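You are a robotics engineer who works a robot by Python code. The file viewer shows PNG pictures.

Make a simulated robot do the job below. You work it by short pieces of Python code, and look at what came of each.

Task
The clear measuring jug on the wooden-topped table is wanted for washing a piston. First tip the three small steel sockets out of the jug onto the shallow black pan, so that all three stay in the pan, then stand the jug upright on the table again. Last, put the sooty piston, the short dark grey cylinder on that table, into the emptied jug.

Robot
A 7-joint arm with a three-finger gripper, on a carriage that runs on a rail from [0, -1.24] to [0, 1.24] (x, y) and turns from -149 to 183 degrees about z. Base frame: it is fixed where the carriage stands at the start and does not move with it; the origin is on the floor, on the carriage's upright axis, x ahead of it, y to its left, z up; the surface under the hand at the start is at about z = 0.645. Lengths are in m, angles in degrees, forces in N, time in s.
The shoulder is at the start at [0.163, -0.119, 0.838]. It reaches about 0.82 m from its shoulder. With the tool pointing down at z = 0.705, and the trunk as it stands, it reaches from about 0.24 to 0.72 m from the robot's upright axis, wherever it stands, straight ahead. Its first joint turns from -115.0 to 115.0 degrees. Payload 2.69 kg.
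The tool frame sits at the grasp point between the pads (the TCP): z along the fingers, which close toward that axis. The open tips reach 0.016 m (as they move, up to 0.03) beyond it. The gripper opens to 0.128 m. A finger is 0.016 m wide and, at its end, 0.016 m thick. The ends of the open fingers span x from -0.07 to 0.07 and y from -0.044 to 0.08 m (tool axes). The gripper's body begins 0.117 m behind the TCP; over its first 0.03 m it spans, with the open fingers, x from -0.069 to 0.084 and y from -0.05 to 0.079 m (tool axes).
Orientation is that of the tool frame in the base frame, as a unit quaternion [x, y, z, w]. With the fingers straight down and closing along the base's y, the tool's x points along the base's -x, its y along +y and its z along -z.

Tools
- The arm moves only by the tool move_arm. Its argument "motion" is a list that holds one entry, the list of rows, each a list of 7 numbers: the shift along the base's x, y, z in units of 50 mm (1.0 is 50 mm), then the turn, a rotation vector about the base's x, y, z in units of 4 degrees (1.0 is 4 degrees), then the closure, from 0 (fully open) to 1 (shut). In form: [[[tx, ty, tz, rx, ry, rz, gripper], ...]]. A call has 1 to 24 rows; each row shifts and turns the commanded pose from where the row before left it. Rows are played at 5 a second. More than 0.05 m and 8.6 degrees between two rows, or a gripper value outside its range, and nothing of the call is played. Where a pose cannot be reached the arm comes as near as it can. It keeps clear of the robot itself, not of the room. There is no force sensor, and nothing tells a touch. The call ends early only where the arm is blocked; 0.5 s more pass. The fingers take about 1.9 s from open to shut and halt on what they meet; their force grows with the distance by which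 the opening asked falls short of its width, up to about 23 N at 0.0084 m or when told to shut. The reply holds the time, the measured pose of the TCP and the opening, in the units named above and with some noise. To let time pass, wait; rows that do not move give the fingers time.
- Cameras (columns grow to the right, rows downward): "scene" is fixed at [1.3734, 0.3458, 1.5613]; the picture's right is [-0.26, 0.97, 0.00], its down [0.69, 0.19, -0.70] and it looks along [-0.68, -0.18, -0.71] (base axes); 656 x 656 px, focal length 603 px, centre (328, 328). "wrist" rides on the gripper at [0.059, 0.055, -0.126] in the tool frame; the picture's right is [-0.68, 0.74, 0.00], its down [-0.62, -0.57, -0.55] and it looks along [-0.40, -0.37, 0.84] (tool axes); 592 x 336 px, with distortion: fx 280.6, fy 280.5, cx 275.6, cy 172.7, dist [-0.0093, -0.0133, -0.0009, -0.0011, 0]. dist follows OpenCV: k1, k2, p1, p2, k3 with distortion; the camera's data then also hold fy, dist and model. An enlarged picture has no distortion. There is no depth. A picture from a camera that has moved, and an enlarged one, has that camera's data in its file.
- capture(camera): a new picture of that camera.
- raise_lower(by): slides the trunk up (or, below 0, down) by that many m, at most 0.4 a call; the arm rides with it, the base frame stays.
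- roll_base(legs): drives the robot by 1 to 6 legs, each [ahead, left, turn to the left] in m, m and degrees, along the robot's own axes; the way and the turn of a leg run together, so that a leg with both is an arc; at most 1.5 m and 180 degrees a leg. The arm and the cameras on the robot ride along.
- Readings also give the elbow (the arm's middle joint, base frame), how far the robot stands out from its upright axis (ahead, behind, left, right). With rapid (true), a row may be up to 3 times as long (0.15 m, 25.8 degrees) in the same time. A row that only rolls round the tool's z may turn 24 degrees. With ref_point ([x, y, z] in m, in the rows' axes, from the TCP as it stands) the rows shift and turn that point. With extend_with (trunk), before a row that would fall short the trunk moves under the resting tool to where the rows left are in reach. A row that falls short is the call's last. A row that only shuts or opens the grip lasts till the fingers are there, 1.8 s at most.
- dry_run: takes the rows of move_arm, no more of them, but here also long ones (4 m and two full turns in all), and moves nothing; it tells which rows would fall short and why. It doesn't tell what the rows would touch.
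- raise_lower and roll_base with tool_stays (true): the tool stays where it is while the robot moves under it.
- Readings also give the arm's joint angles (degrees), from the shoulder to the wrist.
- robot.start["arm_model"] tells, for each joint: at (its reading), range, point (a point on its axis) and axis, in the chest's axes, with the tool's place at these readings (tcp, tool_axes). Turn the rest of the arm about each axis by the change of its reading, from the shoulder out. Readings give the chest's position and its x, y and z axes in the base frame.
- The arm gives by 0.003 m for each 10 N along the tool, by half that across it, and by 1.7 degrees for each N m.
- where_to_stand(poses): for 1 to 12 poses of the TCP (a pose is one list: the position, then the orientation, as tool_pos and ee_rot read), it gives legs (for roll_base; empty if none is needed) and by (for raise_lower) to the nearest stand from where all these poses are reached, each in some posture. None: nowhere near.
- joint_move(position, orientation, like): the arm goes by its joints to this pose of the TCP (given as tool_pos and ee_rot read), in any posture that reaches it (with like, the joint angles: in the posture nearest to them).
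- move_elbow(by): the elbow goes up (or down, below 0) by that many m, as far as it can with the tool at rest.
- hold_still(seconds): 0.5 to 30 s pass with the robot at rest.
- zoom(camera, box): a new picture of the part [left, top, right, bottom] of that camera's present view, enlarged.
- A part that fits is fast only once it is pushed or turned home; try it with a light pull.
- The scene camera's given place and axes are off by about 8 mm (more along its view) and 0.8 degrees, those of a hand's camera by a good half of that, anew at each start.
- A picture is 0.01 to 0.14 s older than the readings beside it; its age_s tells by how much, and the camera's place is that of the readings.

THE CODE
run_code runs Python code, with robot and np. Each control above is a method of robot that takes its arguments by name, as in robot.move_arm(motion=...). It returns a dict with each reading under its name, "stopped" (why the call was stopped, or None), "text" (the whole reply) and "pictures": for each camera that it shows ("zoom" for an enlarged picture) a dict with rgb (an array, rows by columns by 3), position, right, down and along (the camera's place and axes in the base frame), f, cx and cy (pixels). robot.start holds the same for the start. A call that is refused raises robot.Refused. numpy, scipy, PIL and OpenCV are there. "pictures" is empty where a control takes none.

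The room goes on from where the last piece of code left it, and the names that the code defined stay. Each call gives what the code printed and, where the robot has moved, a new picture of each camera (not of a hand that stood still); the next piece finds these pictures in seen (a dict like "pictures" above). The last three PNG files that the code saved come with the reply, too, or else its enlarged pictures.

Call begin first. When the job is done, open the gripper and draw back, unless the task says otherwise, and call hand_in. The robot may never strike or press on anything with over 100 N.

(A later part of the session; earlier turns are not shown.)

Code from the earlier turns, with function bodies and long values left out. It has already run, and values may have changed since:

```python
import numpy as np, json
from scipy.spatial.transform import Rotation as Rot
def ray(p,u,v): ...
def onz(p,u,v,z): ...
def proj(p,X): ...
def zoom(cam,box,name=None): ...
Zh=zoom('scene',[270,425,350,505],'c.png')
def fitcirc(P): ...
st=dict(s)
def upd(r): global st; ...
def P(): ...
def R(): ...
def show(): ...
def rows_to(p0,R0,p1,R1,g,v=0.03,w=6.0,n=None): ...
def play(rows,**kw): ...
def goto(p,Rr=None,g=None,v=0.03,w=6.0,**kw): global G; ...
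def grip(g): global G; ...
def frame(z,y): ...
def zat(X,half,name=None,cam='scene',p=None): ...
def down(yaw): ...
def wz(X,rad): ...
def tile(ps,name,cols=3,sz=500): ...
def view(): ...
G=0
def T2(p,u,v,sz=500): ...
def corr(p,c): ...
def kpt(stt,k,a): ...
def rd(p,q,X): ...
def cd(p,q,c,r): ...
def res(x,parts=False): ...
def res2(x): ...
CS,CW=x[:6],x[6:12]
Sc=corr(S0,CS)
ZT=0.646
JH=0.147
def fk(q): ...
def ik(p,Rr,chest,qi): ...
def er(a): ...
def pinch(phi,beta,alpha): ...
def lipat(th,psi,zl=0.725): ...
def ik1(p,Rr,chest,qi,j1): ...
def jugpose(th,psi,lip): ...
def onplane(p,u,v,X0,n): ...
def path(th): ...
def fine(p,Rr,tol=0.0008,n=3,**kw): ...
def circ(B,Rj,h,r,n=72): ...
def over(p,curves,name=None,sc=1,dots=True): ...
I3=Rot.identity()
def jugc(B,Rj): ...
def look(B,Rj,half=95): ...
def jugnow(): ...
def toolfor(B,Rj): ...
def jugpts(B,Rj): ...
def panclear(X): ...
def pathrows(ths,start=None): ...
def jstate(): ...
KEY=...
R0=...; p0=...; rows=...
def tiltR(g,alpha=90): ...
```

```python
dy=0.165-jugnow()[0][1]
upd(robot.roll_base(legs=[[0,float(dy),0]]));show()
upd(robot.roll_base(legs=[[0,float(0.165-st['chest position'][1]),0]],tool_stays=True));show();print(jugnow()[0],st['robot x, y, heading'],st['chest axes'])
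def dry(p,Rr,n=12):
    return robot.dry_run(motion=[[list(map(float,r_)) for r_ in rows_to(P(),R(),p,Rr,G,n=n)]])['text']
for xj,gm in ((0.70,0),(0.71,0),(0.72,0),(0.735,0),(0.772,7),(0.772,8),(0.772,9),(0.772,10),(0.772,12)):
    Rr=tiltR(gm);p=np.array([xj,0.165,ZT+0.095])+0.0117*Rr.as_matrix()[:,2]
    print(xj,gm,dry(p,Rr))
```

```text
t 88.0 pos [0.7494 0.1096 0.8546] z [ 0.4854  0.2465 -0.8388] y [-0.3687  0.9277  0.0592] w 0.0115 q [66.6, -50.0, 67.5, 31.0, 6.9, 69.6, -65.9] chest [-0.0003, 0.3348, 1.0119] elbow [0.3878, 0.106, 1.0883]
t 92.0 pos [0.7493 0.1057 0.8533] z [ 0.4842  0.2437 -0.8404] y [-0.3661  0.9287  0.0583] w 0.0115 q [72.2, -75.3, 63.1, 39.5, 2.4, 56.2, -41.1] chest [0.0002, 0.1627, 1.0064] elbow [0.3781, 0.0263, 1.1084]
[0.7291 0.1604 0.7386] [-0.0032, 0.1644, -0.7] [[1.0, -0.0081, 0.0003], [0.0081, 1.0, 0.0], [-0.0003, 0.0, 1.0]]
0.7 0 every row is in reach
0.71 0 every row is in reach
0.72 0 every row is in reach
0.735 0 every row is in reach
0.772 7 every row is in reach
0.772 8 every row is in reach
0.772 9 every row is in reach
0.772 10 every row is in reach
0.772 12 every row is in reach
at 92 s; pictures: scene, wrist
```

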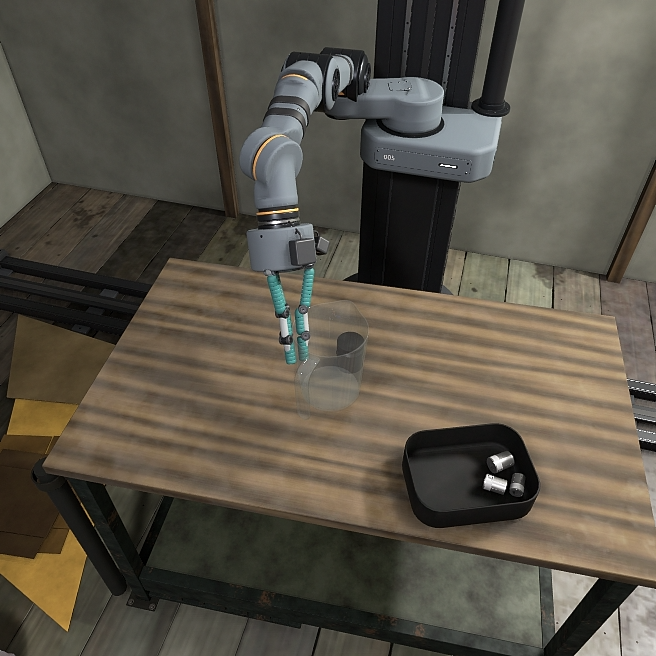

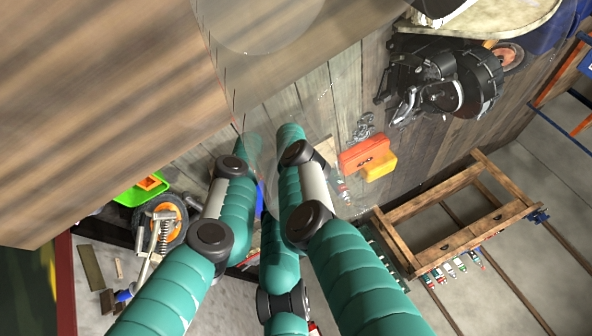

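```python
JN=np.array([0.772,0.165,ZT])
pt,Rt=toolfor(JN+[0,0,0.06],I3);goto(pt,Rt,v=0.012)
pt,Rt=toolfor(JN+[0,0,0.012],I3);goto(pt,Rt,v=0.008);show();print(jugnow()[0],jugnow()[1].as_rotvec(degrees=True))
pt,Rt=toolfor(JN+[0,0,0.003],I3);goto(pt,Rt,v=0.003);show();print(jugnow()[0],jugnow()[1].as_rotvec(degrees=True))
pt,Rt=toolfor(JN+[0,0,0.000],I3);goto(pt,Rt,v=0.0015);upd(robot.hold_still(seconds=0.6));show();print(jugnow()[0],jugnow()[1].as_rotvec(degrees=True))
_=look(*jugnow(),85)
```

```text
t 95.9 pos [0.7921 0.1089 0.7713] z [ 0.4814  0.2476 -0.8408] y [-0.3689  0.9274  0.0619] w 0.0115 q [59.5, -61.5, 75.1, 33.0, 6.6, 50.8, -43.7] chest [0.0001, 0.1642, 1.0081] elbow [0.422, 0.0341, 1.0453]
[0.7715 0.1638 0.6568] [ 0.0637  0.1673 -0.3348]
t 96.8 pos [0.7948 0.1108 0.7649] z [ 0.4781  0.2504 -0.8418] y [-0.3798  0.9232  0.0589] w 0.0115 q [58.8, -60.7, 76.1, 32.6, 7.1, 50.3, -44.5] chest [0.0003, 0.1642, 1.0081] elbow [0.4256, 0.0373, 1.0401]
[0.7735 0.1651 0.6502] [-0.1333  0.1879  0.343 ]
t 98.4 pos [0.7917 0.1124 0.761 ] z [ 0.4858  0.2522 -0.8369] y [-0.3701  0.9268  0.0645] w 0.0115 q [60.5, -62.6, 76.6, 32.8, 8.1, 48.9, -43.9] chest [-0.0001, 0.1642, 1.0081] elbow [0.4233, 0.0349, 1.0397]
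[0.7717 0.1679 0.6467] [ 0.3493 -0.1478 -0.2808]
at 98 s; pictures: scene, wrist, a.png, b.png
```

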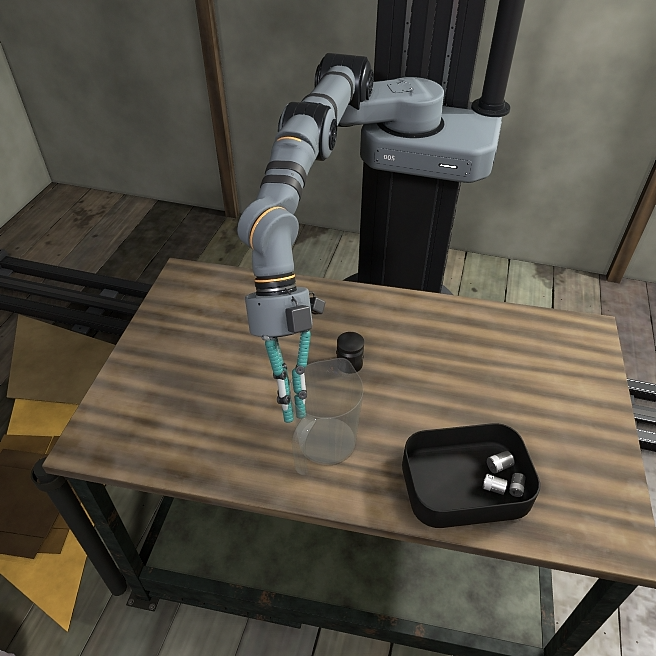

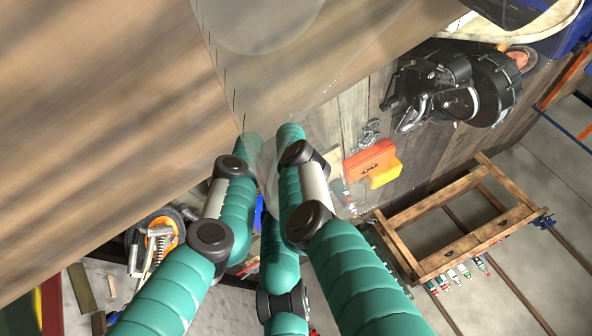

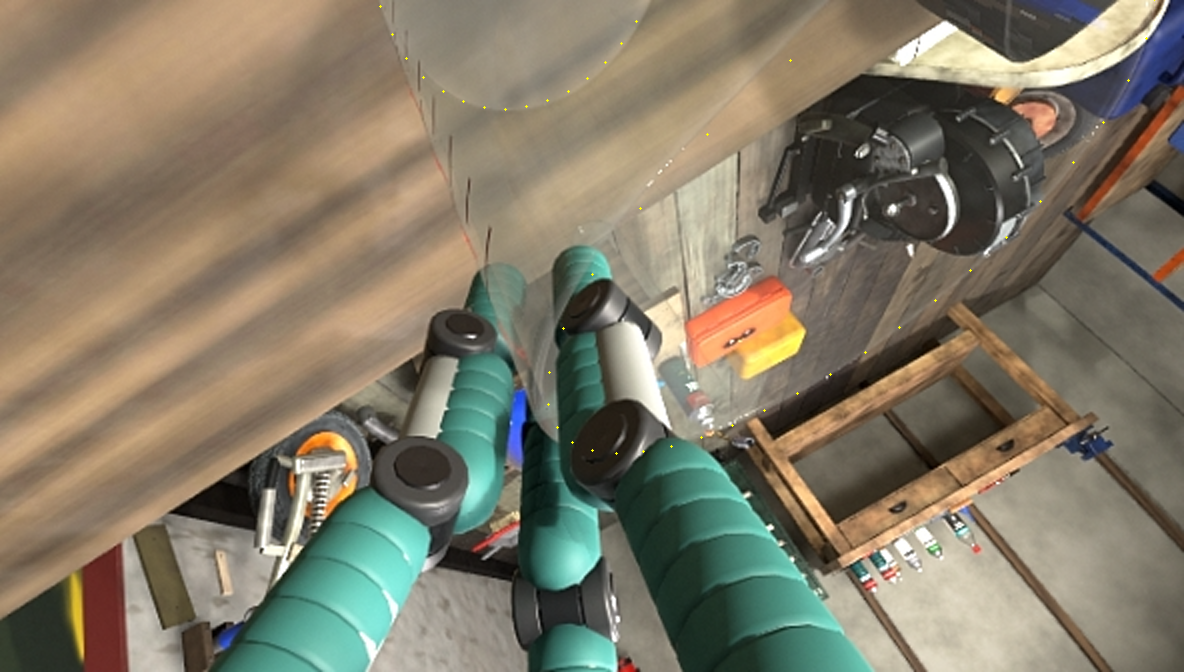

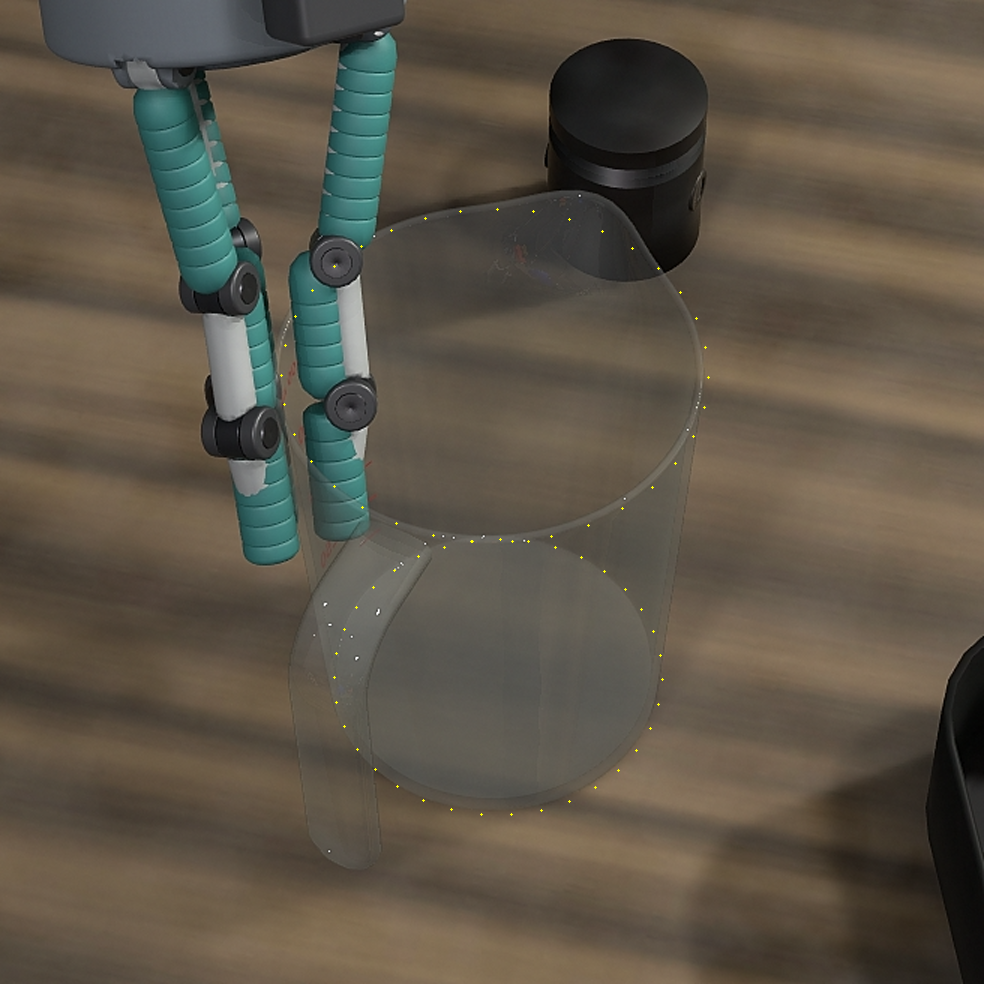

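```python
play([[0,0,-0.02,0,0,0,1.0],[0,0,0,0,0,0,1.0]]);show()
JN=jugnow()[0];JN[2]=ZT
for g in (0.86,0.78,0.65): grip(g);print(st['gripper_width'])
t_=R().as_matrix()[:,2]
goto(P()-0.10*t_,R(),v=0.012);goto(P()+[-0.02,0,0.04],R());show()
_=look(JN,I3,85)
```

```text
t 98.9 pos [0.7918 0.1123 0.761 ] z [ 0.4854  0.2541 -0.8366] y [-0.3706  0.9264  0.0664] w 0.0115 q [60.3, -62.4, 76.6, 32.7, 8.1, 49.0, -44.0] chest [-0.0003, 0.1642, 1.0081] elbow [0.4243, 0.0333, 1.0389]
0.018
0.0281
0.0448
off by 0.003318132004607357 0.0
t 103.9 pos [0.7213 0.0873 0.8815] z [ 0.4867  0.2472 -0.8379] y [-0.3704  0.927   0.0583] w 0.0448 q [81.0, -82.7, 59.7, 41.2, 2.3, 58.5, -43.2] chest [0.0004, 0.1623, 1.0117] elbow [0.3503, 0.0147, 1.1255]
at 104 s; pictures: scene, wrist, a.png, b.png
```

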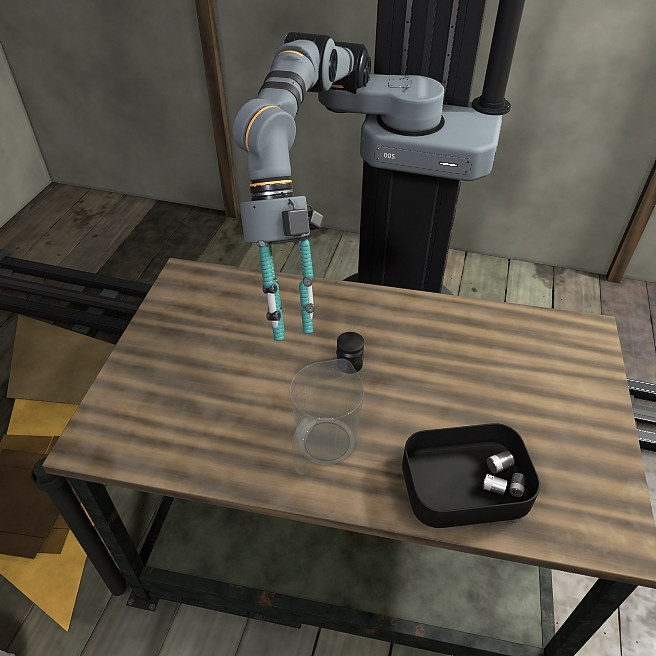

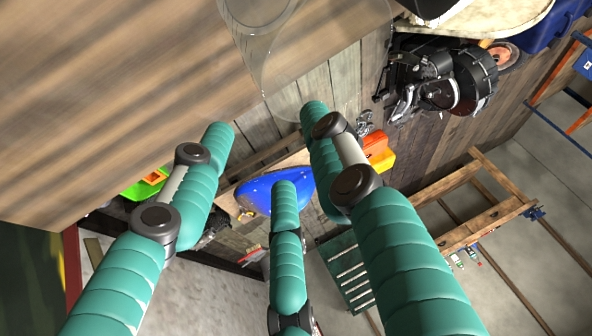

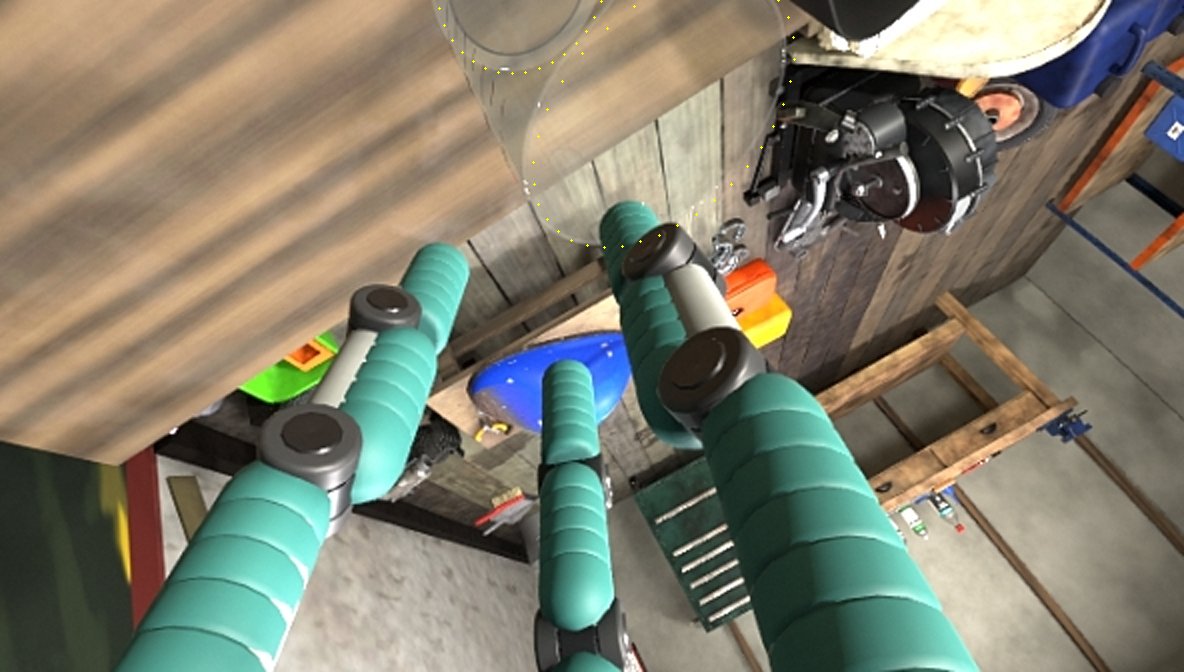

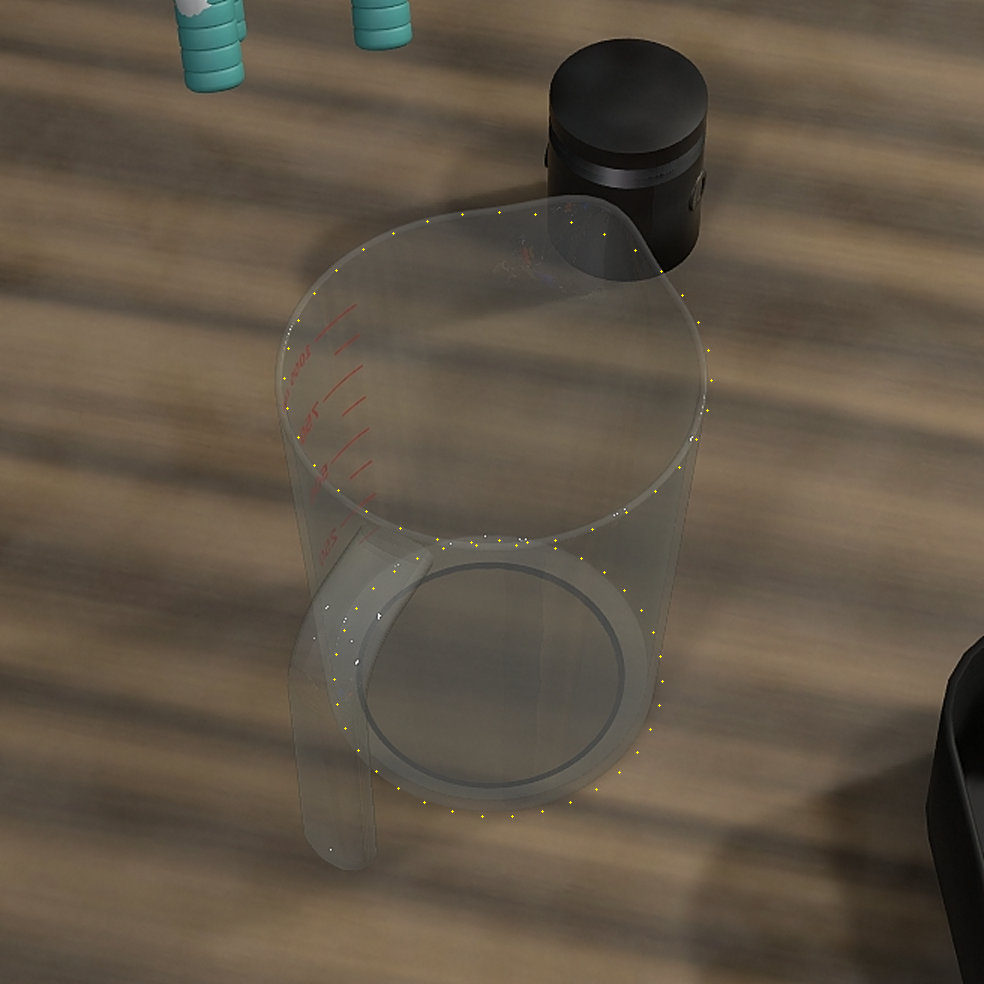

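```python
JV=[]
def jview():
    upd(robot.hold_still(seconds=0.6));show()
    p=robot.capture(camera='wrist')['pictures']['wrist']
    z=zoom('wrist',[0,0,592,336])
    JV.append(corr(p,CW))
goto([0.69,0.165,0.87],down(133),g=0,w=7);jview()
goto([0.70,0.215,0.87],down(75),w=7);jview()
goto([0.70,0.11,0.87],down(185),w=7);jview()
JN=np.array([0.772,0.1665,ZT])
for p,n in zip(JV,('a.png','b.png','c.png')): over(p,jugc(JN,I3),n,2.5)
```

```text
t 106.4 pos [0.6918 0.1646 0.8717] z [-0.0033  0.003  -1.    ] y [-0.6815  0.7318  0.0045] w 0.1281 q [26.7, -35.5, 57.7, 36.9, -32.1, 103.2, -66.9] chest [0.0003, 0.1623, 1.0117] elbow [0.4575, 0.1299, 1.1342]
t 109.4 pos [0.7005 0.2141 0.8709] z [-0.0025 -0.0037 -1.    ] y [ 0.2598  0.9656 -0.0042] w 0.1281 q [18.4, -30.8, 62.2, 26.3, -36.6, 111.7, -9.4] chest [0.0003, 0.1632, 1.0067] elbow [0.472, 0.167, 1.1112]
t 113.7 pos [0.6996 0.1088 0.8693] z [-0.0087  0.0053 -0.9999] y [-0.996  -0.089   0.0082] w 0.1281 q [21.5, -22.5, 57.6, 37.2, -32.1, 103.4, -126.9] chest [0.0014, 0.1616, 1.0081] elbow [0.4653, 0.1034, 1.1326]
at 114 s; pictures: scene, wrist, a.png, b.png, c.png
```

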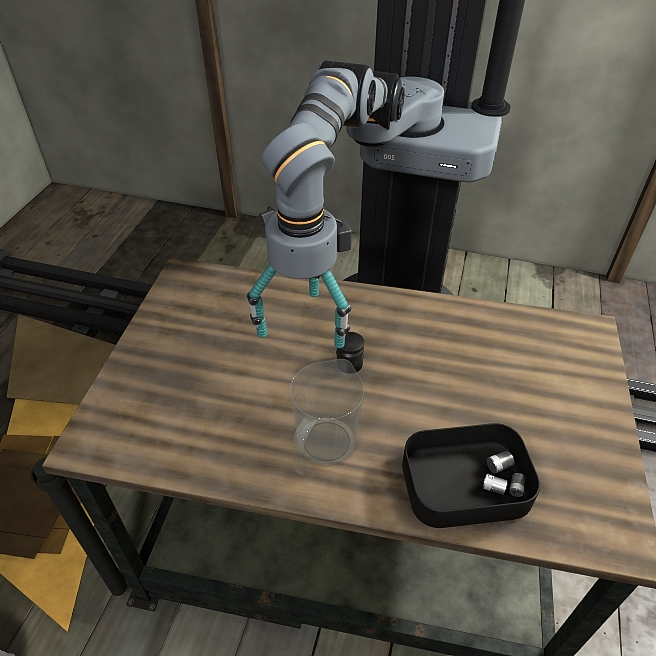

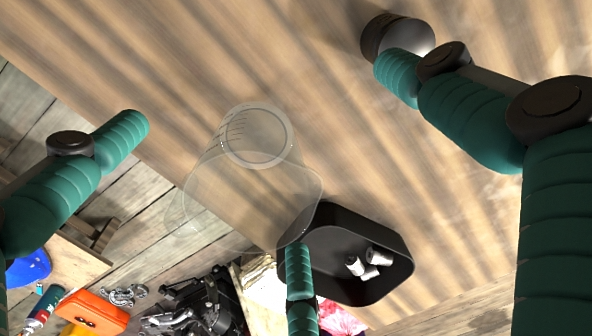

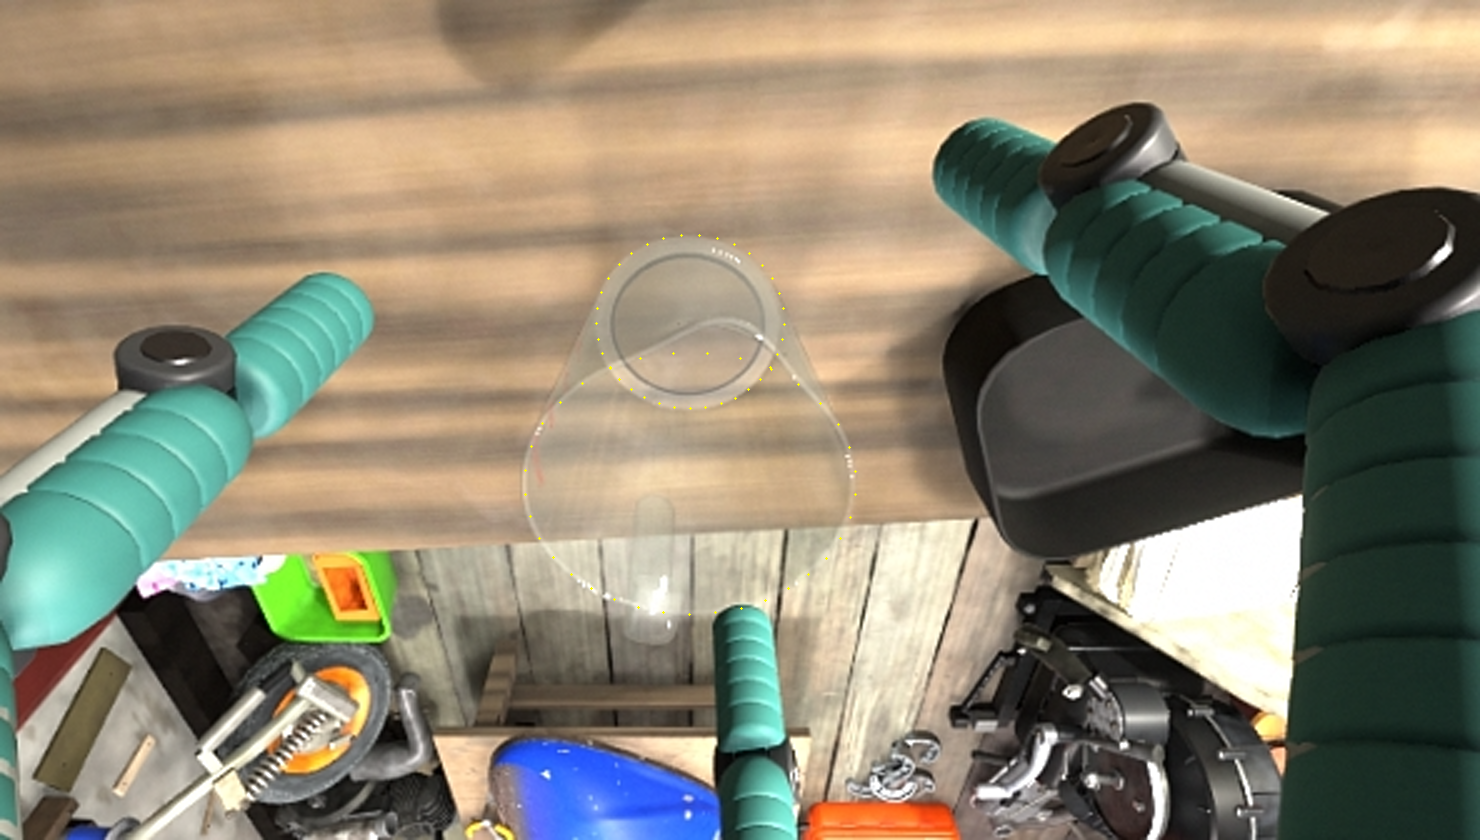

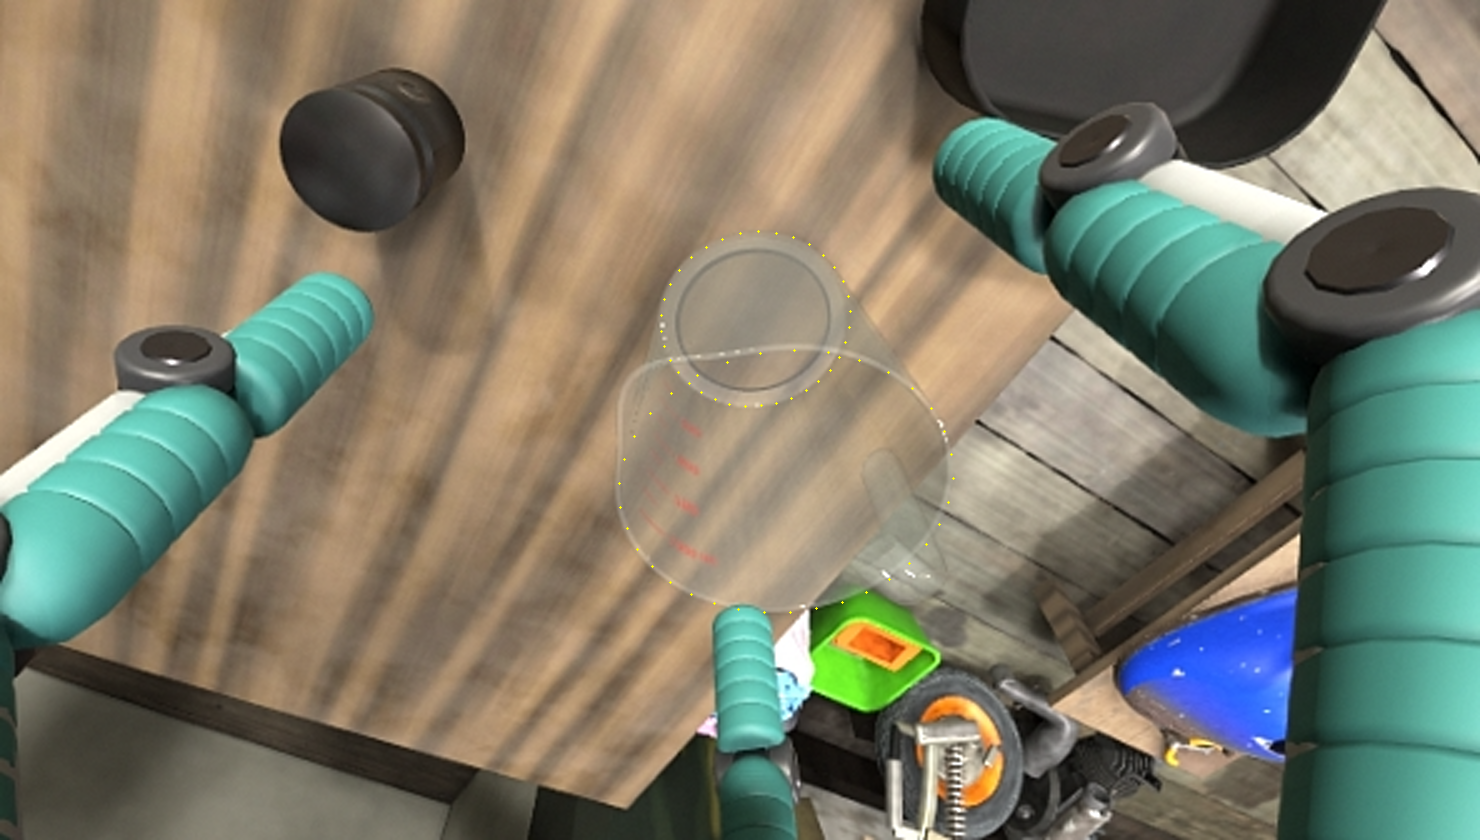

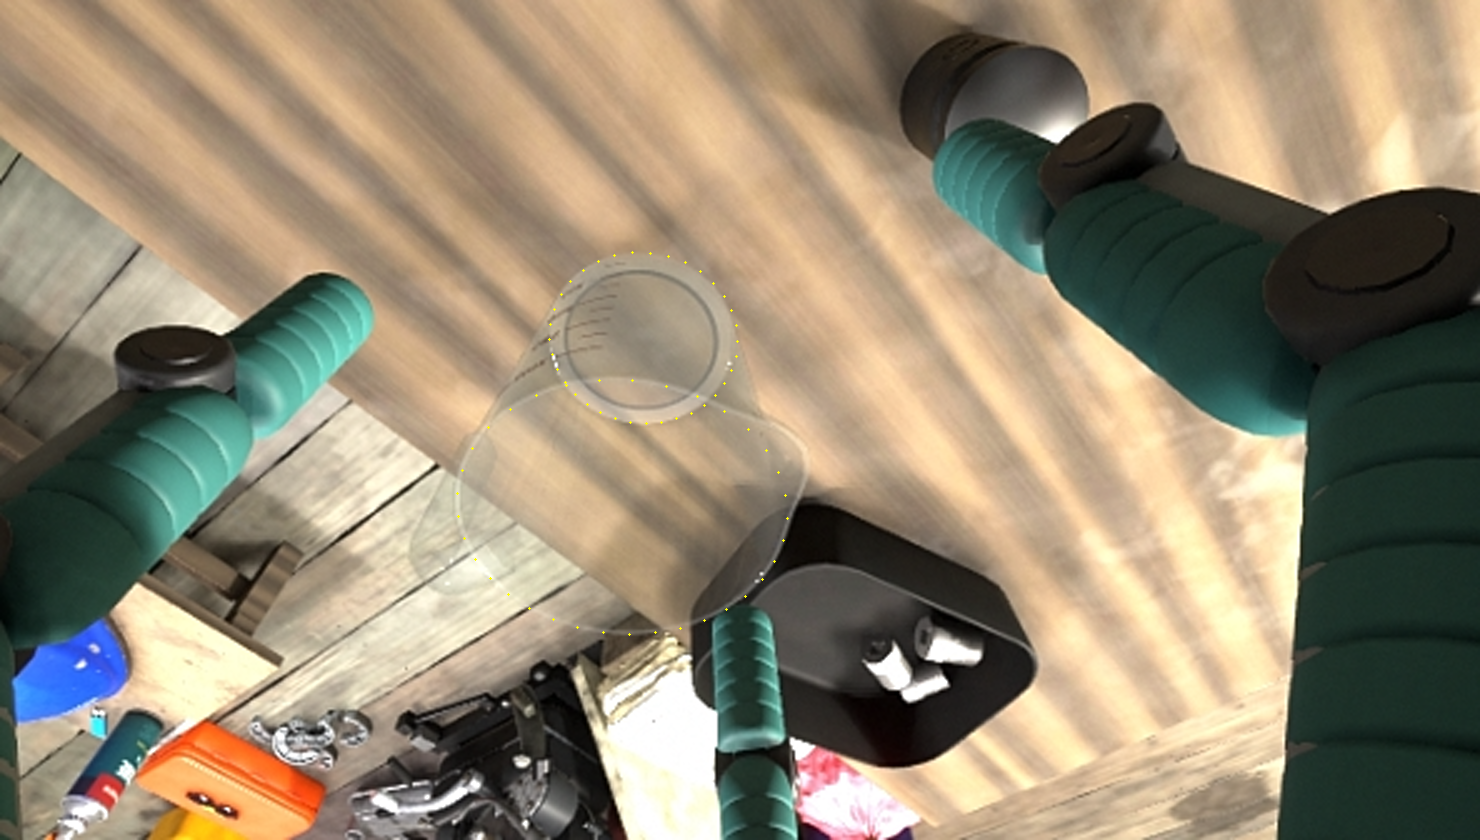

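```python
JN=np.array([0.7715,0.166,ZT])
Zhc=corr(Zh,CS)
for z in (0.646,0.648,0.650,0.652): print(z,np.hypot(*(onz(Zhc,421,428,z)-[0.8352,0.1743,0])[:2]), end='; ')
print('top r',np.hypot(*(onz(Zhc,421,340,0.6846)-[0.8352,0.1743,0])[:2]))
PC=np.array([0.584,0.1603,0.711])
Rp=down(120)
goto([0.584,0.1603,0.87],Rp,g=0.40,w=7)
goto([0.584,0.1603,0.765],Rp,v=0.02);upd(robot.hold_still(seconds=0.6));show()
def pisc(top,Rr): return [circ(top,Rr,0,0.026,24),circ(top,Rr,-0.064,0.026,24)]
pw=corr(robot.capture(camera='wrist')['pictures']['wrist'],CW);over(pw,pisc(PC,I3),'a.png',2)
ps=corr(zat(PC+[0,0,0.03],55,p=Sc),CS);_=over(ps,pisc(PC,I3),'b.png')
```

```text
0.646 0.008139922930697064; 0.648 0.009330388194543439; 0.65 0.010520881448641588; 0.652 0.011711394157152152; top r 0.011303024134719347
t 118.3 pos [0.5857 0.1597 0.7657] z [-0.0016  0.0058 -1.    ] y [-0.5019  0.8649  0.0058] w 0.0767 q [59.0, -76.0, 53.8, 70.8, -17.3, 64.9, -31.5] chest [-0.0003, 0.1627, 1.0075] elbow [0.3819, 0.0992, 1.1493]
at 118 s; pictures: scene, wrist, a.png, b.png
```

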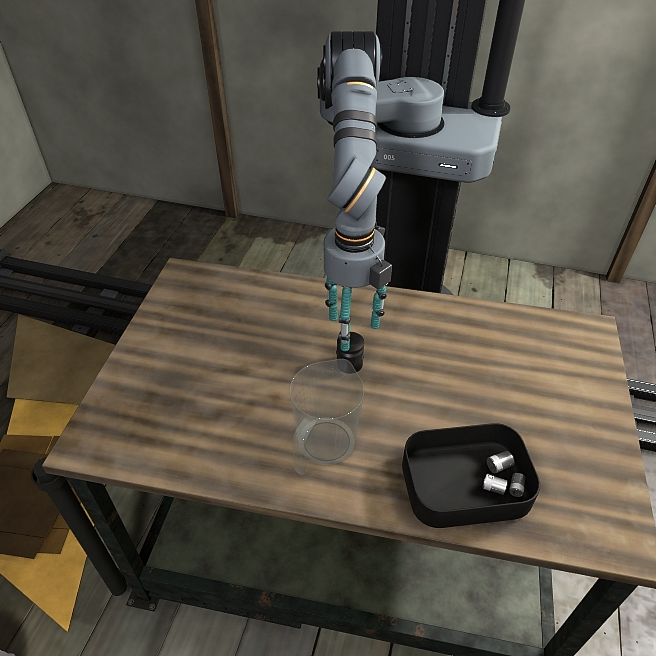

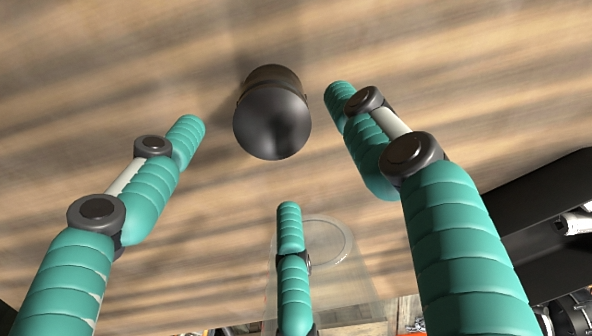

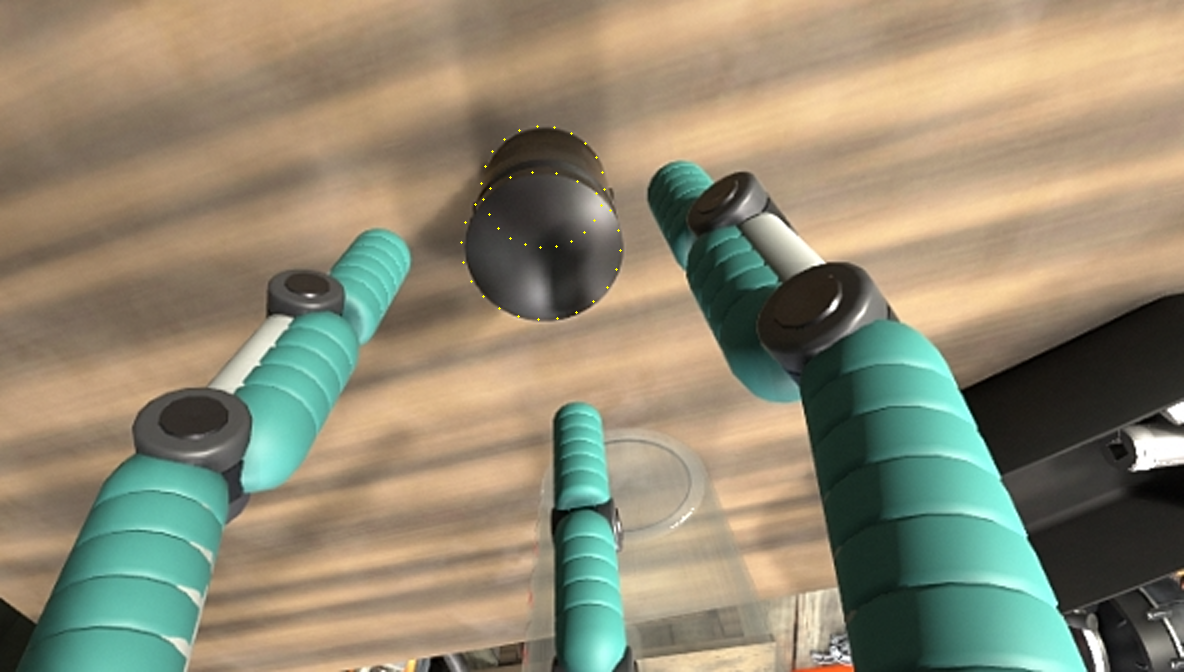

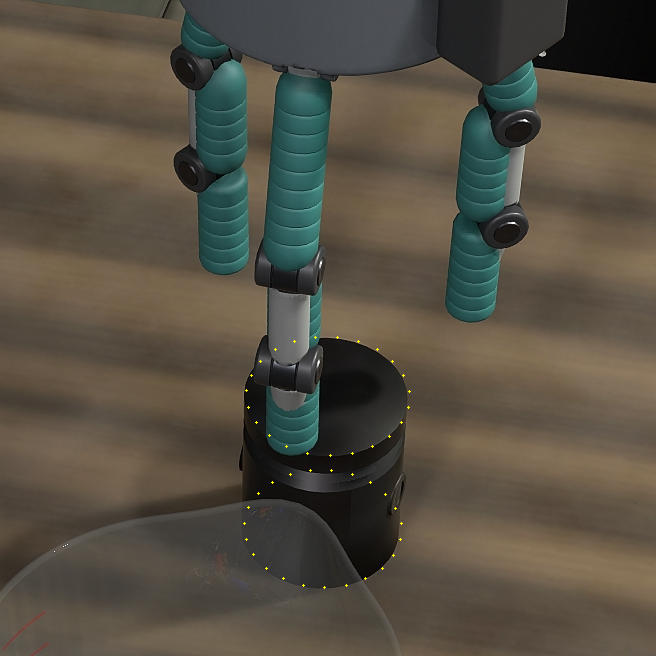

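```python
goto([0.584,0.1603,0.735],Rp,v=0.012);goto([0.584,0.1603,0.722],Rp,v=0.005);show()
for g in (0.52,0.6,1.0): grip(g);print(st['gripper_width'])
show()
PP,RP=P(),R()
goto(P()+[0,0,0.03],Rp,v=0.008);upd(robot.hold_still(seconds=1.0));show()
HP=PP[2]-0.711   # piston top ahead of the TCP
def pisnow(): return P()+HP*R().as_matrix()[:,2], R()*Rot.from_euler('x',180,degrees=True)
pw=corr(robot.capture(camera='wrist')['pictures']['wrist'],CW);over(pw,pisc(*pisnow()),'a.png',2)
ps=corr(zat(P(),55,p=Sc),CS);_=over(ps,pisc(*pisnow()),'b.png')
```

```text
t 120.2 pos [0.5848 0.1609 0.7221] z [ 0.001  -0.0039 -1.    ] y [-0.5041  0.8637 -0.0039] w 0.0767 q [59.4, -76.8, 59.2, 70.9, -15.9, 58.4, -28.6] chest [-0.0004, 0.1627, 1.0075] elbow [0.394, 0.107, 1.1243]
0.0605
0.052
0.0513
t 122.1 pos [0.5848 0.1607 0.7223] z [ 0.001  -0.0039 -1.    ] y [-0.5041  0.8637 -0.0039] w 0.0513 q [59.4, -76.8, 59.1, 70.9, -15.9, 58.4, -28.6] chest [-0.0003, 0.1627, 1.0075] elbow [0.3905, 0.1034, 1.1238]
t 124.3 pos [0.5828 0.1618 0.7512] z [ 0.001  -0.0039 -1.    ] y [-0.4948  0.869  -0.0039] w 0.0513 q [59.0, -76.4, 54.7, 72.2, -17.0, 62.0, -29.3] chest [-0.0002, 0.1628, 1.0075] elbow [0.3831, 0.0989, 1.1443]
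at 124 s; pictures: scene, wrist, a.png, b.png
```

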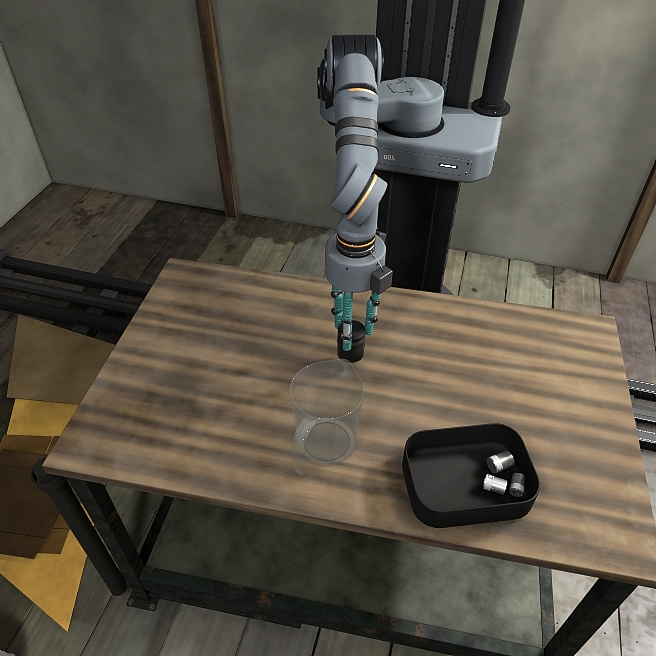

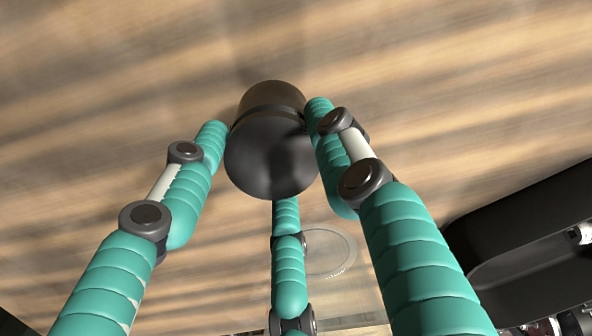

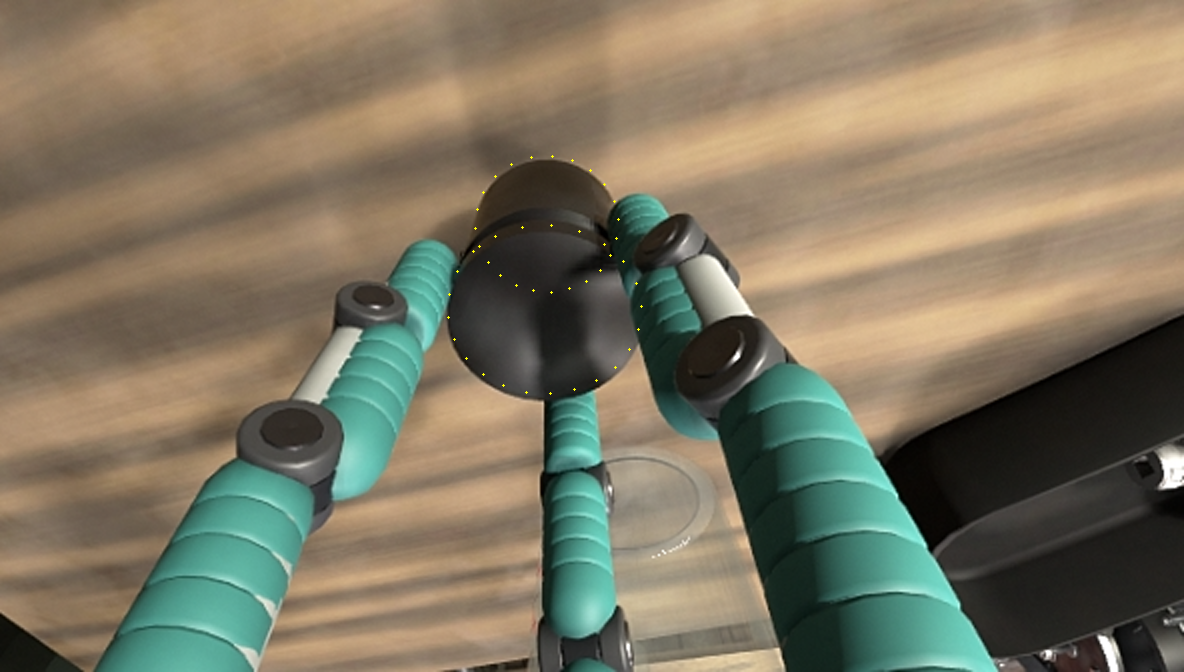

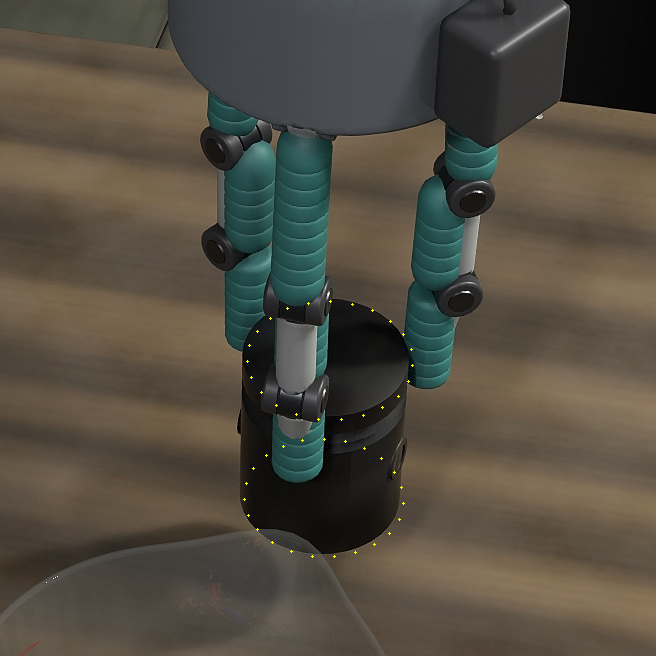

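```python
def fingpts(w):
    rc=w/2+0.008;pts=[];lab=[]
    a=np.linspace(0,2*np.pi,12,endpoint=False)
    def add(X,l): pts.append(np.array(X));lab.extend([l]*len(X))
    for z in (0.029,0.01,-0.01): add(np.stack([0.008*np.cos(a),rc+0.008*np.sin(a),np.full(12,z)],1),'tip')
    for z,l in ((-0.0115,'k1'),(-0.054,'k2')):
        for sx in(-0.009,0.009): add(np.stack([np.full(12,sx),rc+0.0075+0.0075*np.cos(a),z+0.0075*np.sin(a)],1),l)
    for z in (-0.062,-0.068,-0.075): add(np.stack([0.0085*np.cos(a),rc+0.007+0.0085*np.sin(a),np.full(12,z)],1),'prox')
    X=np.vstack(pts);return np.vstack([Rot.from_euler('z',120*k,degrees=True).apply(X) for k in range(3)]),np.array(lab*3)
def inclear(p,Rr,w):
    X,l=fingpts(w);Y=p+Rr.apply(X)-JN
    c=0.0475+0.0097*Y[:,2]/JH-np.hypot(Y[:,0],Y[:,1]);c[Y[:,2]>JH]=1
    return {k:round(1000*c[l==k].min(),1) for k in ('tip','k1','k2','prox')}
for gm in (0,7,8):
    Rr=tiltR(gm,210);g_=np.radians(gm);z=ZT+0.0035+0.026*np.sin(g_)+0.0763*np.cos(g_)
    for dx in (0,0.001,0.002,0.003):
        p=np.array([JN[0]+dx,JN[1],z]);print(gm,dx,round(z,4),inclear(p,Rr,0.0513),inclear(p,Rr,0.056),round((p-0.28*Rr.as_matrix()[:,2])[0],4))
goto([0.584,0.163,0.79],Rp,v=0.015)
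upd(robot.raise_lower(by=0.13));show()
```

```text
0 0 0.7258 {'tip': np.float64(9.2), 'k1': np.float64(4.0), 'k2': np.float64(6.9), 'prox': np.float64(7.7)} {'tip': np.float64(6.9), 'k1': np.float64(1.7), 'k2': np.float64(4.5), 'prox': np.float64(5.4)} 0.7715
0 0.001 0.7258 {'tip': np.float64(8.2), 'k1': np.float64(3.1), 'k2': np.float64(5.9), 'prox': np.float64(6.7)} {'tip': np.float64(5.9), 'k1': np.float64(0.8), 'k2': np.float64(3.6), 'prox': np.float64(4.4)} 0.7725
0 0.002 0.7258 {'tip': np.float64(7.2), 'k1': np.float64(2.1), 'k2': np.float64(4.9), 'prox': np.float64(5.7)} {'tip': np.float64(4.9), 'k1': np.float64(-0.2), 'k2': np.float64(2.6), 'prox': np.float64(3.4)} 0.7735
0 0.003 0.7258 {'tip': np.float64(6.2), 'k1': np.float64(1.1), 'k2': np.float64(3.9), 'prox': np.float64(4.7)} {'tip': np.float64(3.9), 'k1': np.float64(-1.2), 'k2': np.float64(1.6), 'prox': np.float64(2.4)} 0.7745
7 0 0.7284 {'tip': np.float64(6.5), 'k1': np.float64(3.2), 'k2': np.float64(2.4), 'prox': np.float64(3.5)} {'tip': np.float64(4.2), 'k1': np.float64(0.9), 'k2': np.float64(0.1), 'prox': np.float64(1.2)} 0.7374
7 0.001 0.7284 {'tip': np.float64(5.5), 'k1': np.float64(3.9), 'k2': np.float64(3.1), 'prox': np.float64(4.1)} {'tip': np.float64(3.2), 'k1': np.float64(1.5), 'k2': np.float64(0.8), 'prox': np.float64(1.8)} 0.7384
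7 0.002 0.7284 {'tip': np.float64(4.5), 'k1': np.float64(4.3), 'k2': np.float64(3.8), 'prox': np.float64(4.7)} {'tip': np.float64(2.2), 'k1': np.float64(2.0), 'k2': np.float64(1.5), 'prox': np.float64(2.4)} 0.7394
7 0.003 0.7284 {'tip': np.float64(3.5), 'k1': np.float64(3.4), 'k2': np.float64(4.5), 'prox': np.float64(5.3)} {'tip': np.float64(1.2), 'k1': np.float64(1.1), 'k2': np.float64(2.2), 'prox': np.float64(3.0)} 0.7404
8 0 0.7287 {'tip': np.float64(6.2), 'k1': np.float64(3.1), 'k2': np.float64(1.8), 'prox': np.float64(2.8)} {'tip': np.float64(3.9), 'k1': np.float64(0.8), 'k2': np.float64(-0.5), 'prox': np.float64(0.5)} 0.7325
8 0.001 0.7287 {'tip': np.float64(5.2), 'k1': np.float64(3.7), 'k2': np.float64(2.5), 'prox': np.float64(3.4)} {'tip': np.float64(2.9), 'k1': np.float64(1.4), 'k2': np.float64(0.2), 'prox': np.float64(1.1)} 0.7335
8 0.002 0.7287 {'tip': np.float64(4.2), 'k1': np.float64(4.3), 'k2': np.float64(3.2), 'prox': np.float64(4.0)} {'tip': np.float64(1.9), 'k1': np.float64(1.9), 'k2': np.float64(0.9), 'prox': np.float64(1.7)} 0.7345
8 0.003 0.7287 {'tip': np.float64(3.2), 'k1': np.float64(3.8), 'k2': np.float64(3.9), 'prox': np.float64(4.6)} {'tip': np.float64(0.9), 'k1': np.float64(1.5), 'k2': np.float64(1.6), 'prox': np.float64(2.3)} 0.7355
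t 127.5 pos [0.583  0.1611 0.9195] z [ 0.0004  0.0063 -1.    ] y [-0.5019  0.8649  0.0053] w 0.0513 q [58.6, -75.7, 50.7, 70.7, -18.5, 68.7, -32.5] chest [0.001, 0.1626, 1.137] elbow [0.3748, 0.0973, 1.2911]
at 128 s; pictures: scene, wrist
```

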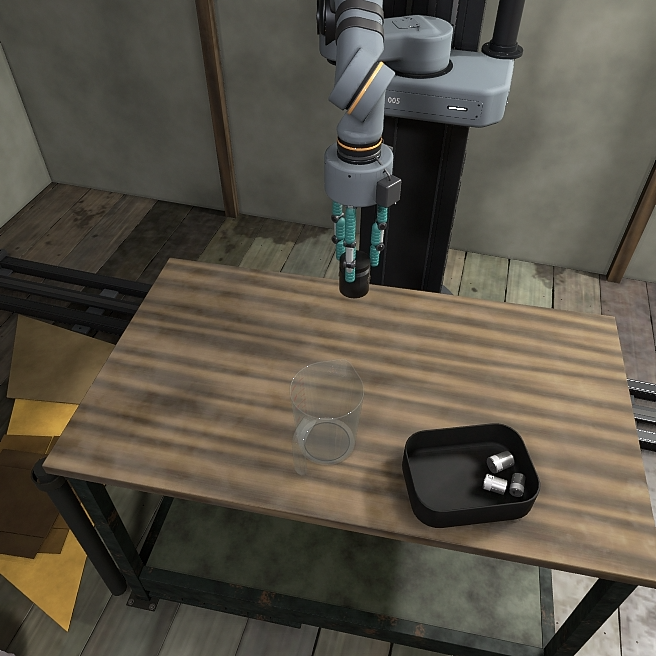

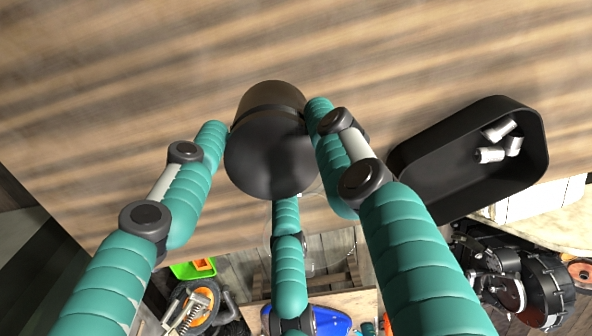

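```python
RI=tiltR(8,210);XI=np.array([JN[0]+0.0022,JN[1]])
upd(robot.raise_lower(by=0.03));show()
goto([0.70,0.166,0.91],RI,v=0.015,w=3)
goto([*XI,0.892],RI,v=0.006);upd(robot.hold_still(seconds=1.0));show()
def look2():
    pw=corr(robot.capture(camera='wrist')['pictures']['wrist'],CW);over(pw,jugc(JN,I3),'a.png',2)
    ps=corr(zat(JN+[0,0,0.13],85,p=Sc),CS);over(ps,jugc(JN,I3),'b.png',1.5)
    print('xy err',P()[:2]-XI,'lean',np.degrees(R().as_matrix()[:2,2]),'clear',inclear(P(),R(),st['gripper_width']))
look2()
```

```text
t 128.6 pos [0.5843 0.1611 0.95  ] z [-0.0016  0.0058 -1.    ] y [-0.5019  0.8649  0.0058] w 0.0513 q [58.6, -75.7, 51.0, 70.7, -18.4, 68.4, -32.4] chest [0.0007, 0.1623, 1.1677] elbow [0.3725, 0.0956, 1.3224]
t 134.8 pos [0.7731 0.1646 0.8908] z [ 0.1403  0.0004 -0.9901] y [-0.4946  0.8663 -0.0697] w 0.0513 q [13.3, -18.3, 77.8, 27.7, -23.0, 78.6, -47.6] chest [0.0006, 0.1622, 1.1677] elbow [0.4986, 0.1468, 1.1965]
xy err [-0.0006 -0.0014] lean [8.0374 0.022 ] clear {'tip': np.float64(1000.0), 'k1': np.float64(1000.0), 'k2': np.float64(1000.0), 'prox': np.float64(1000.0)}
at 135 s; pictures: scene, wrist, a.png, b.png
```

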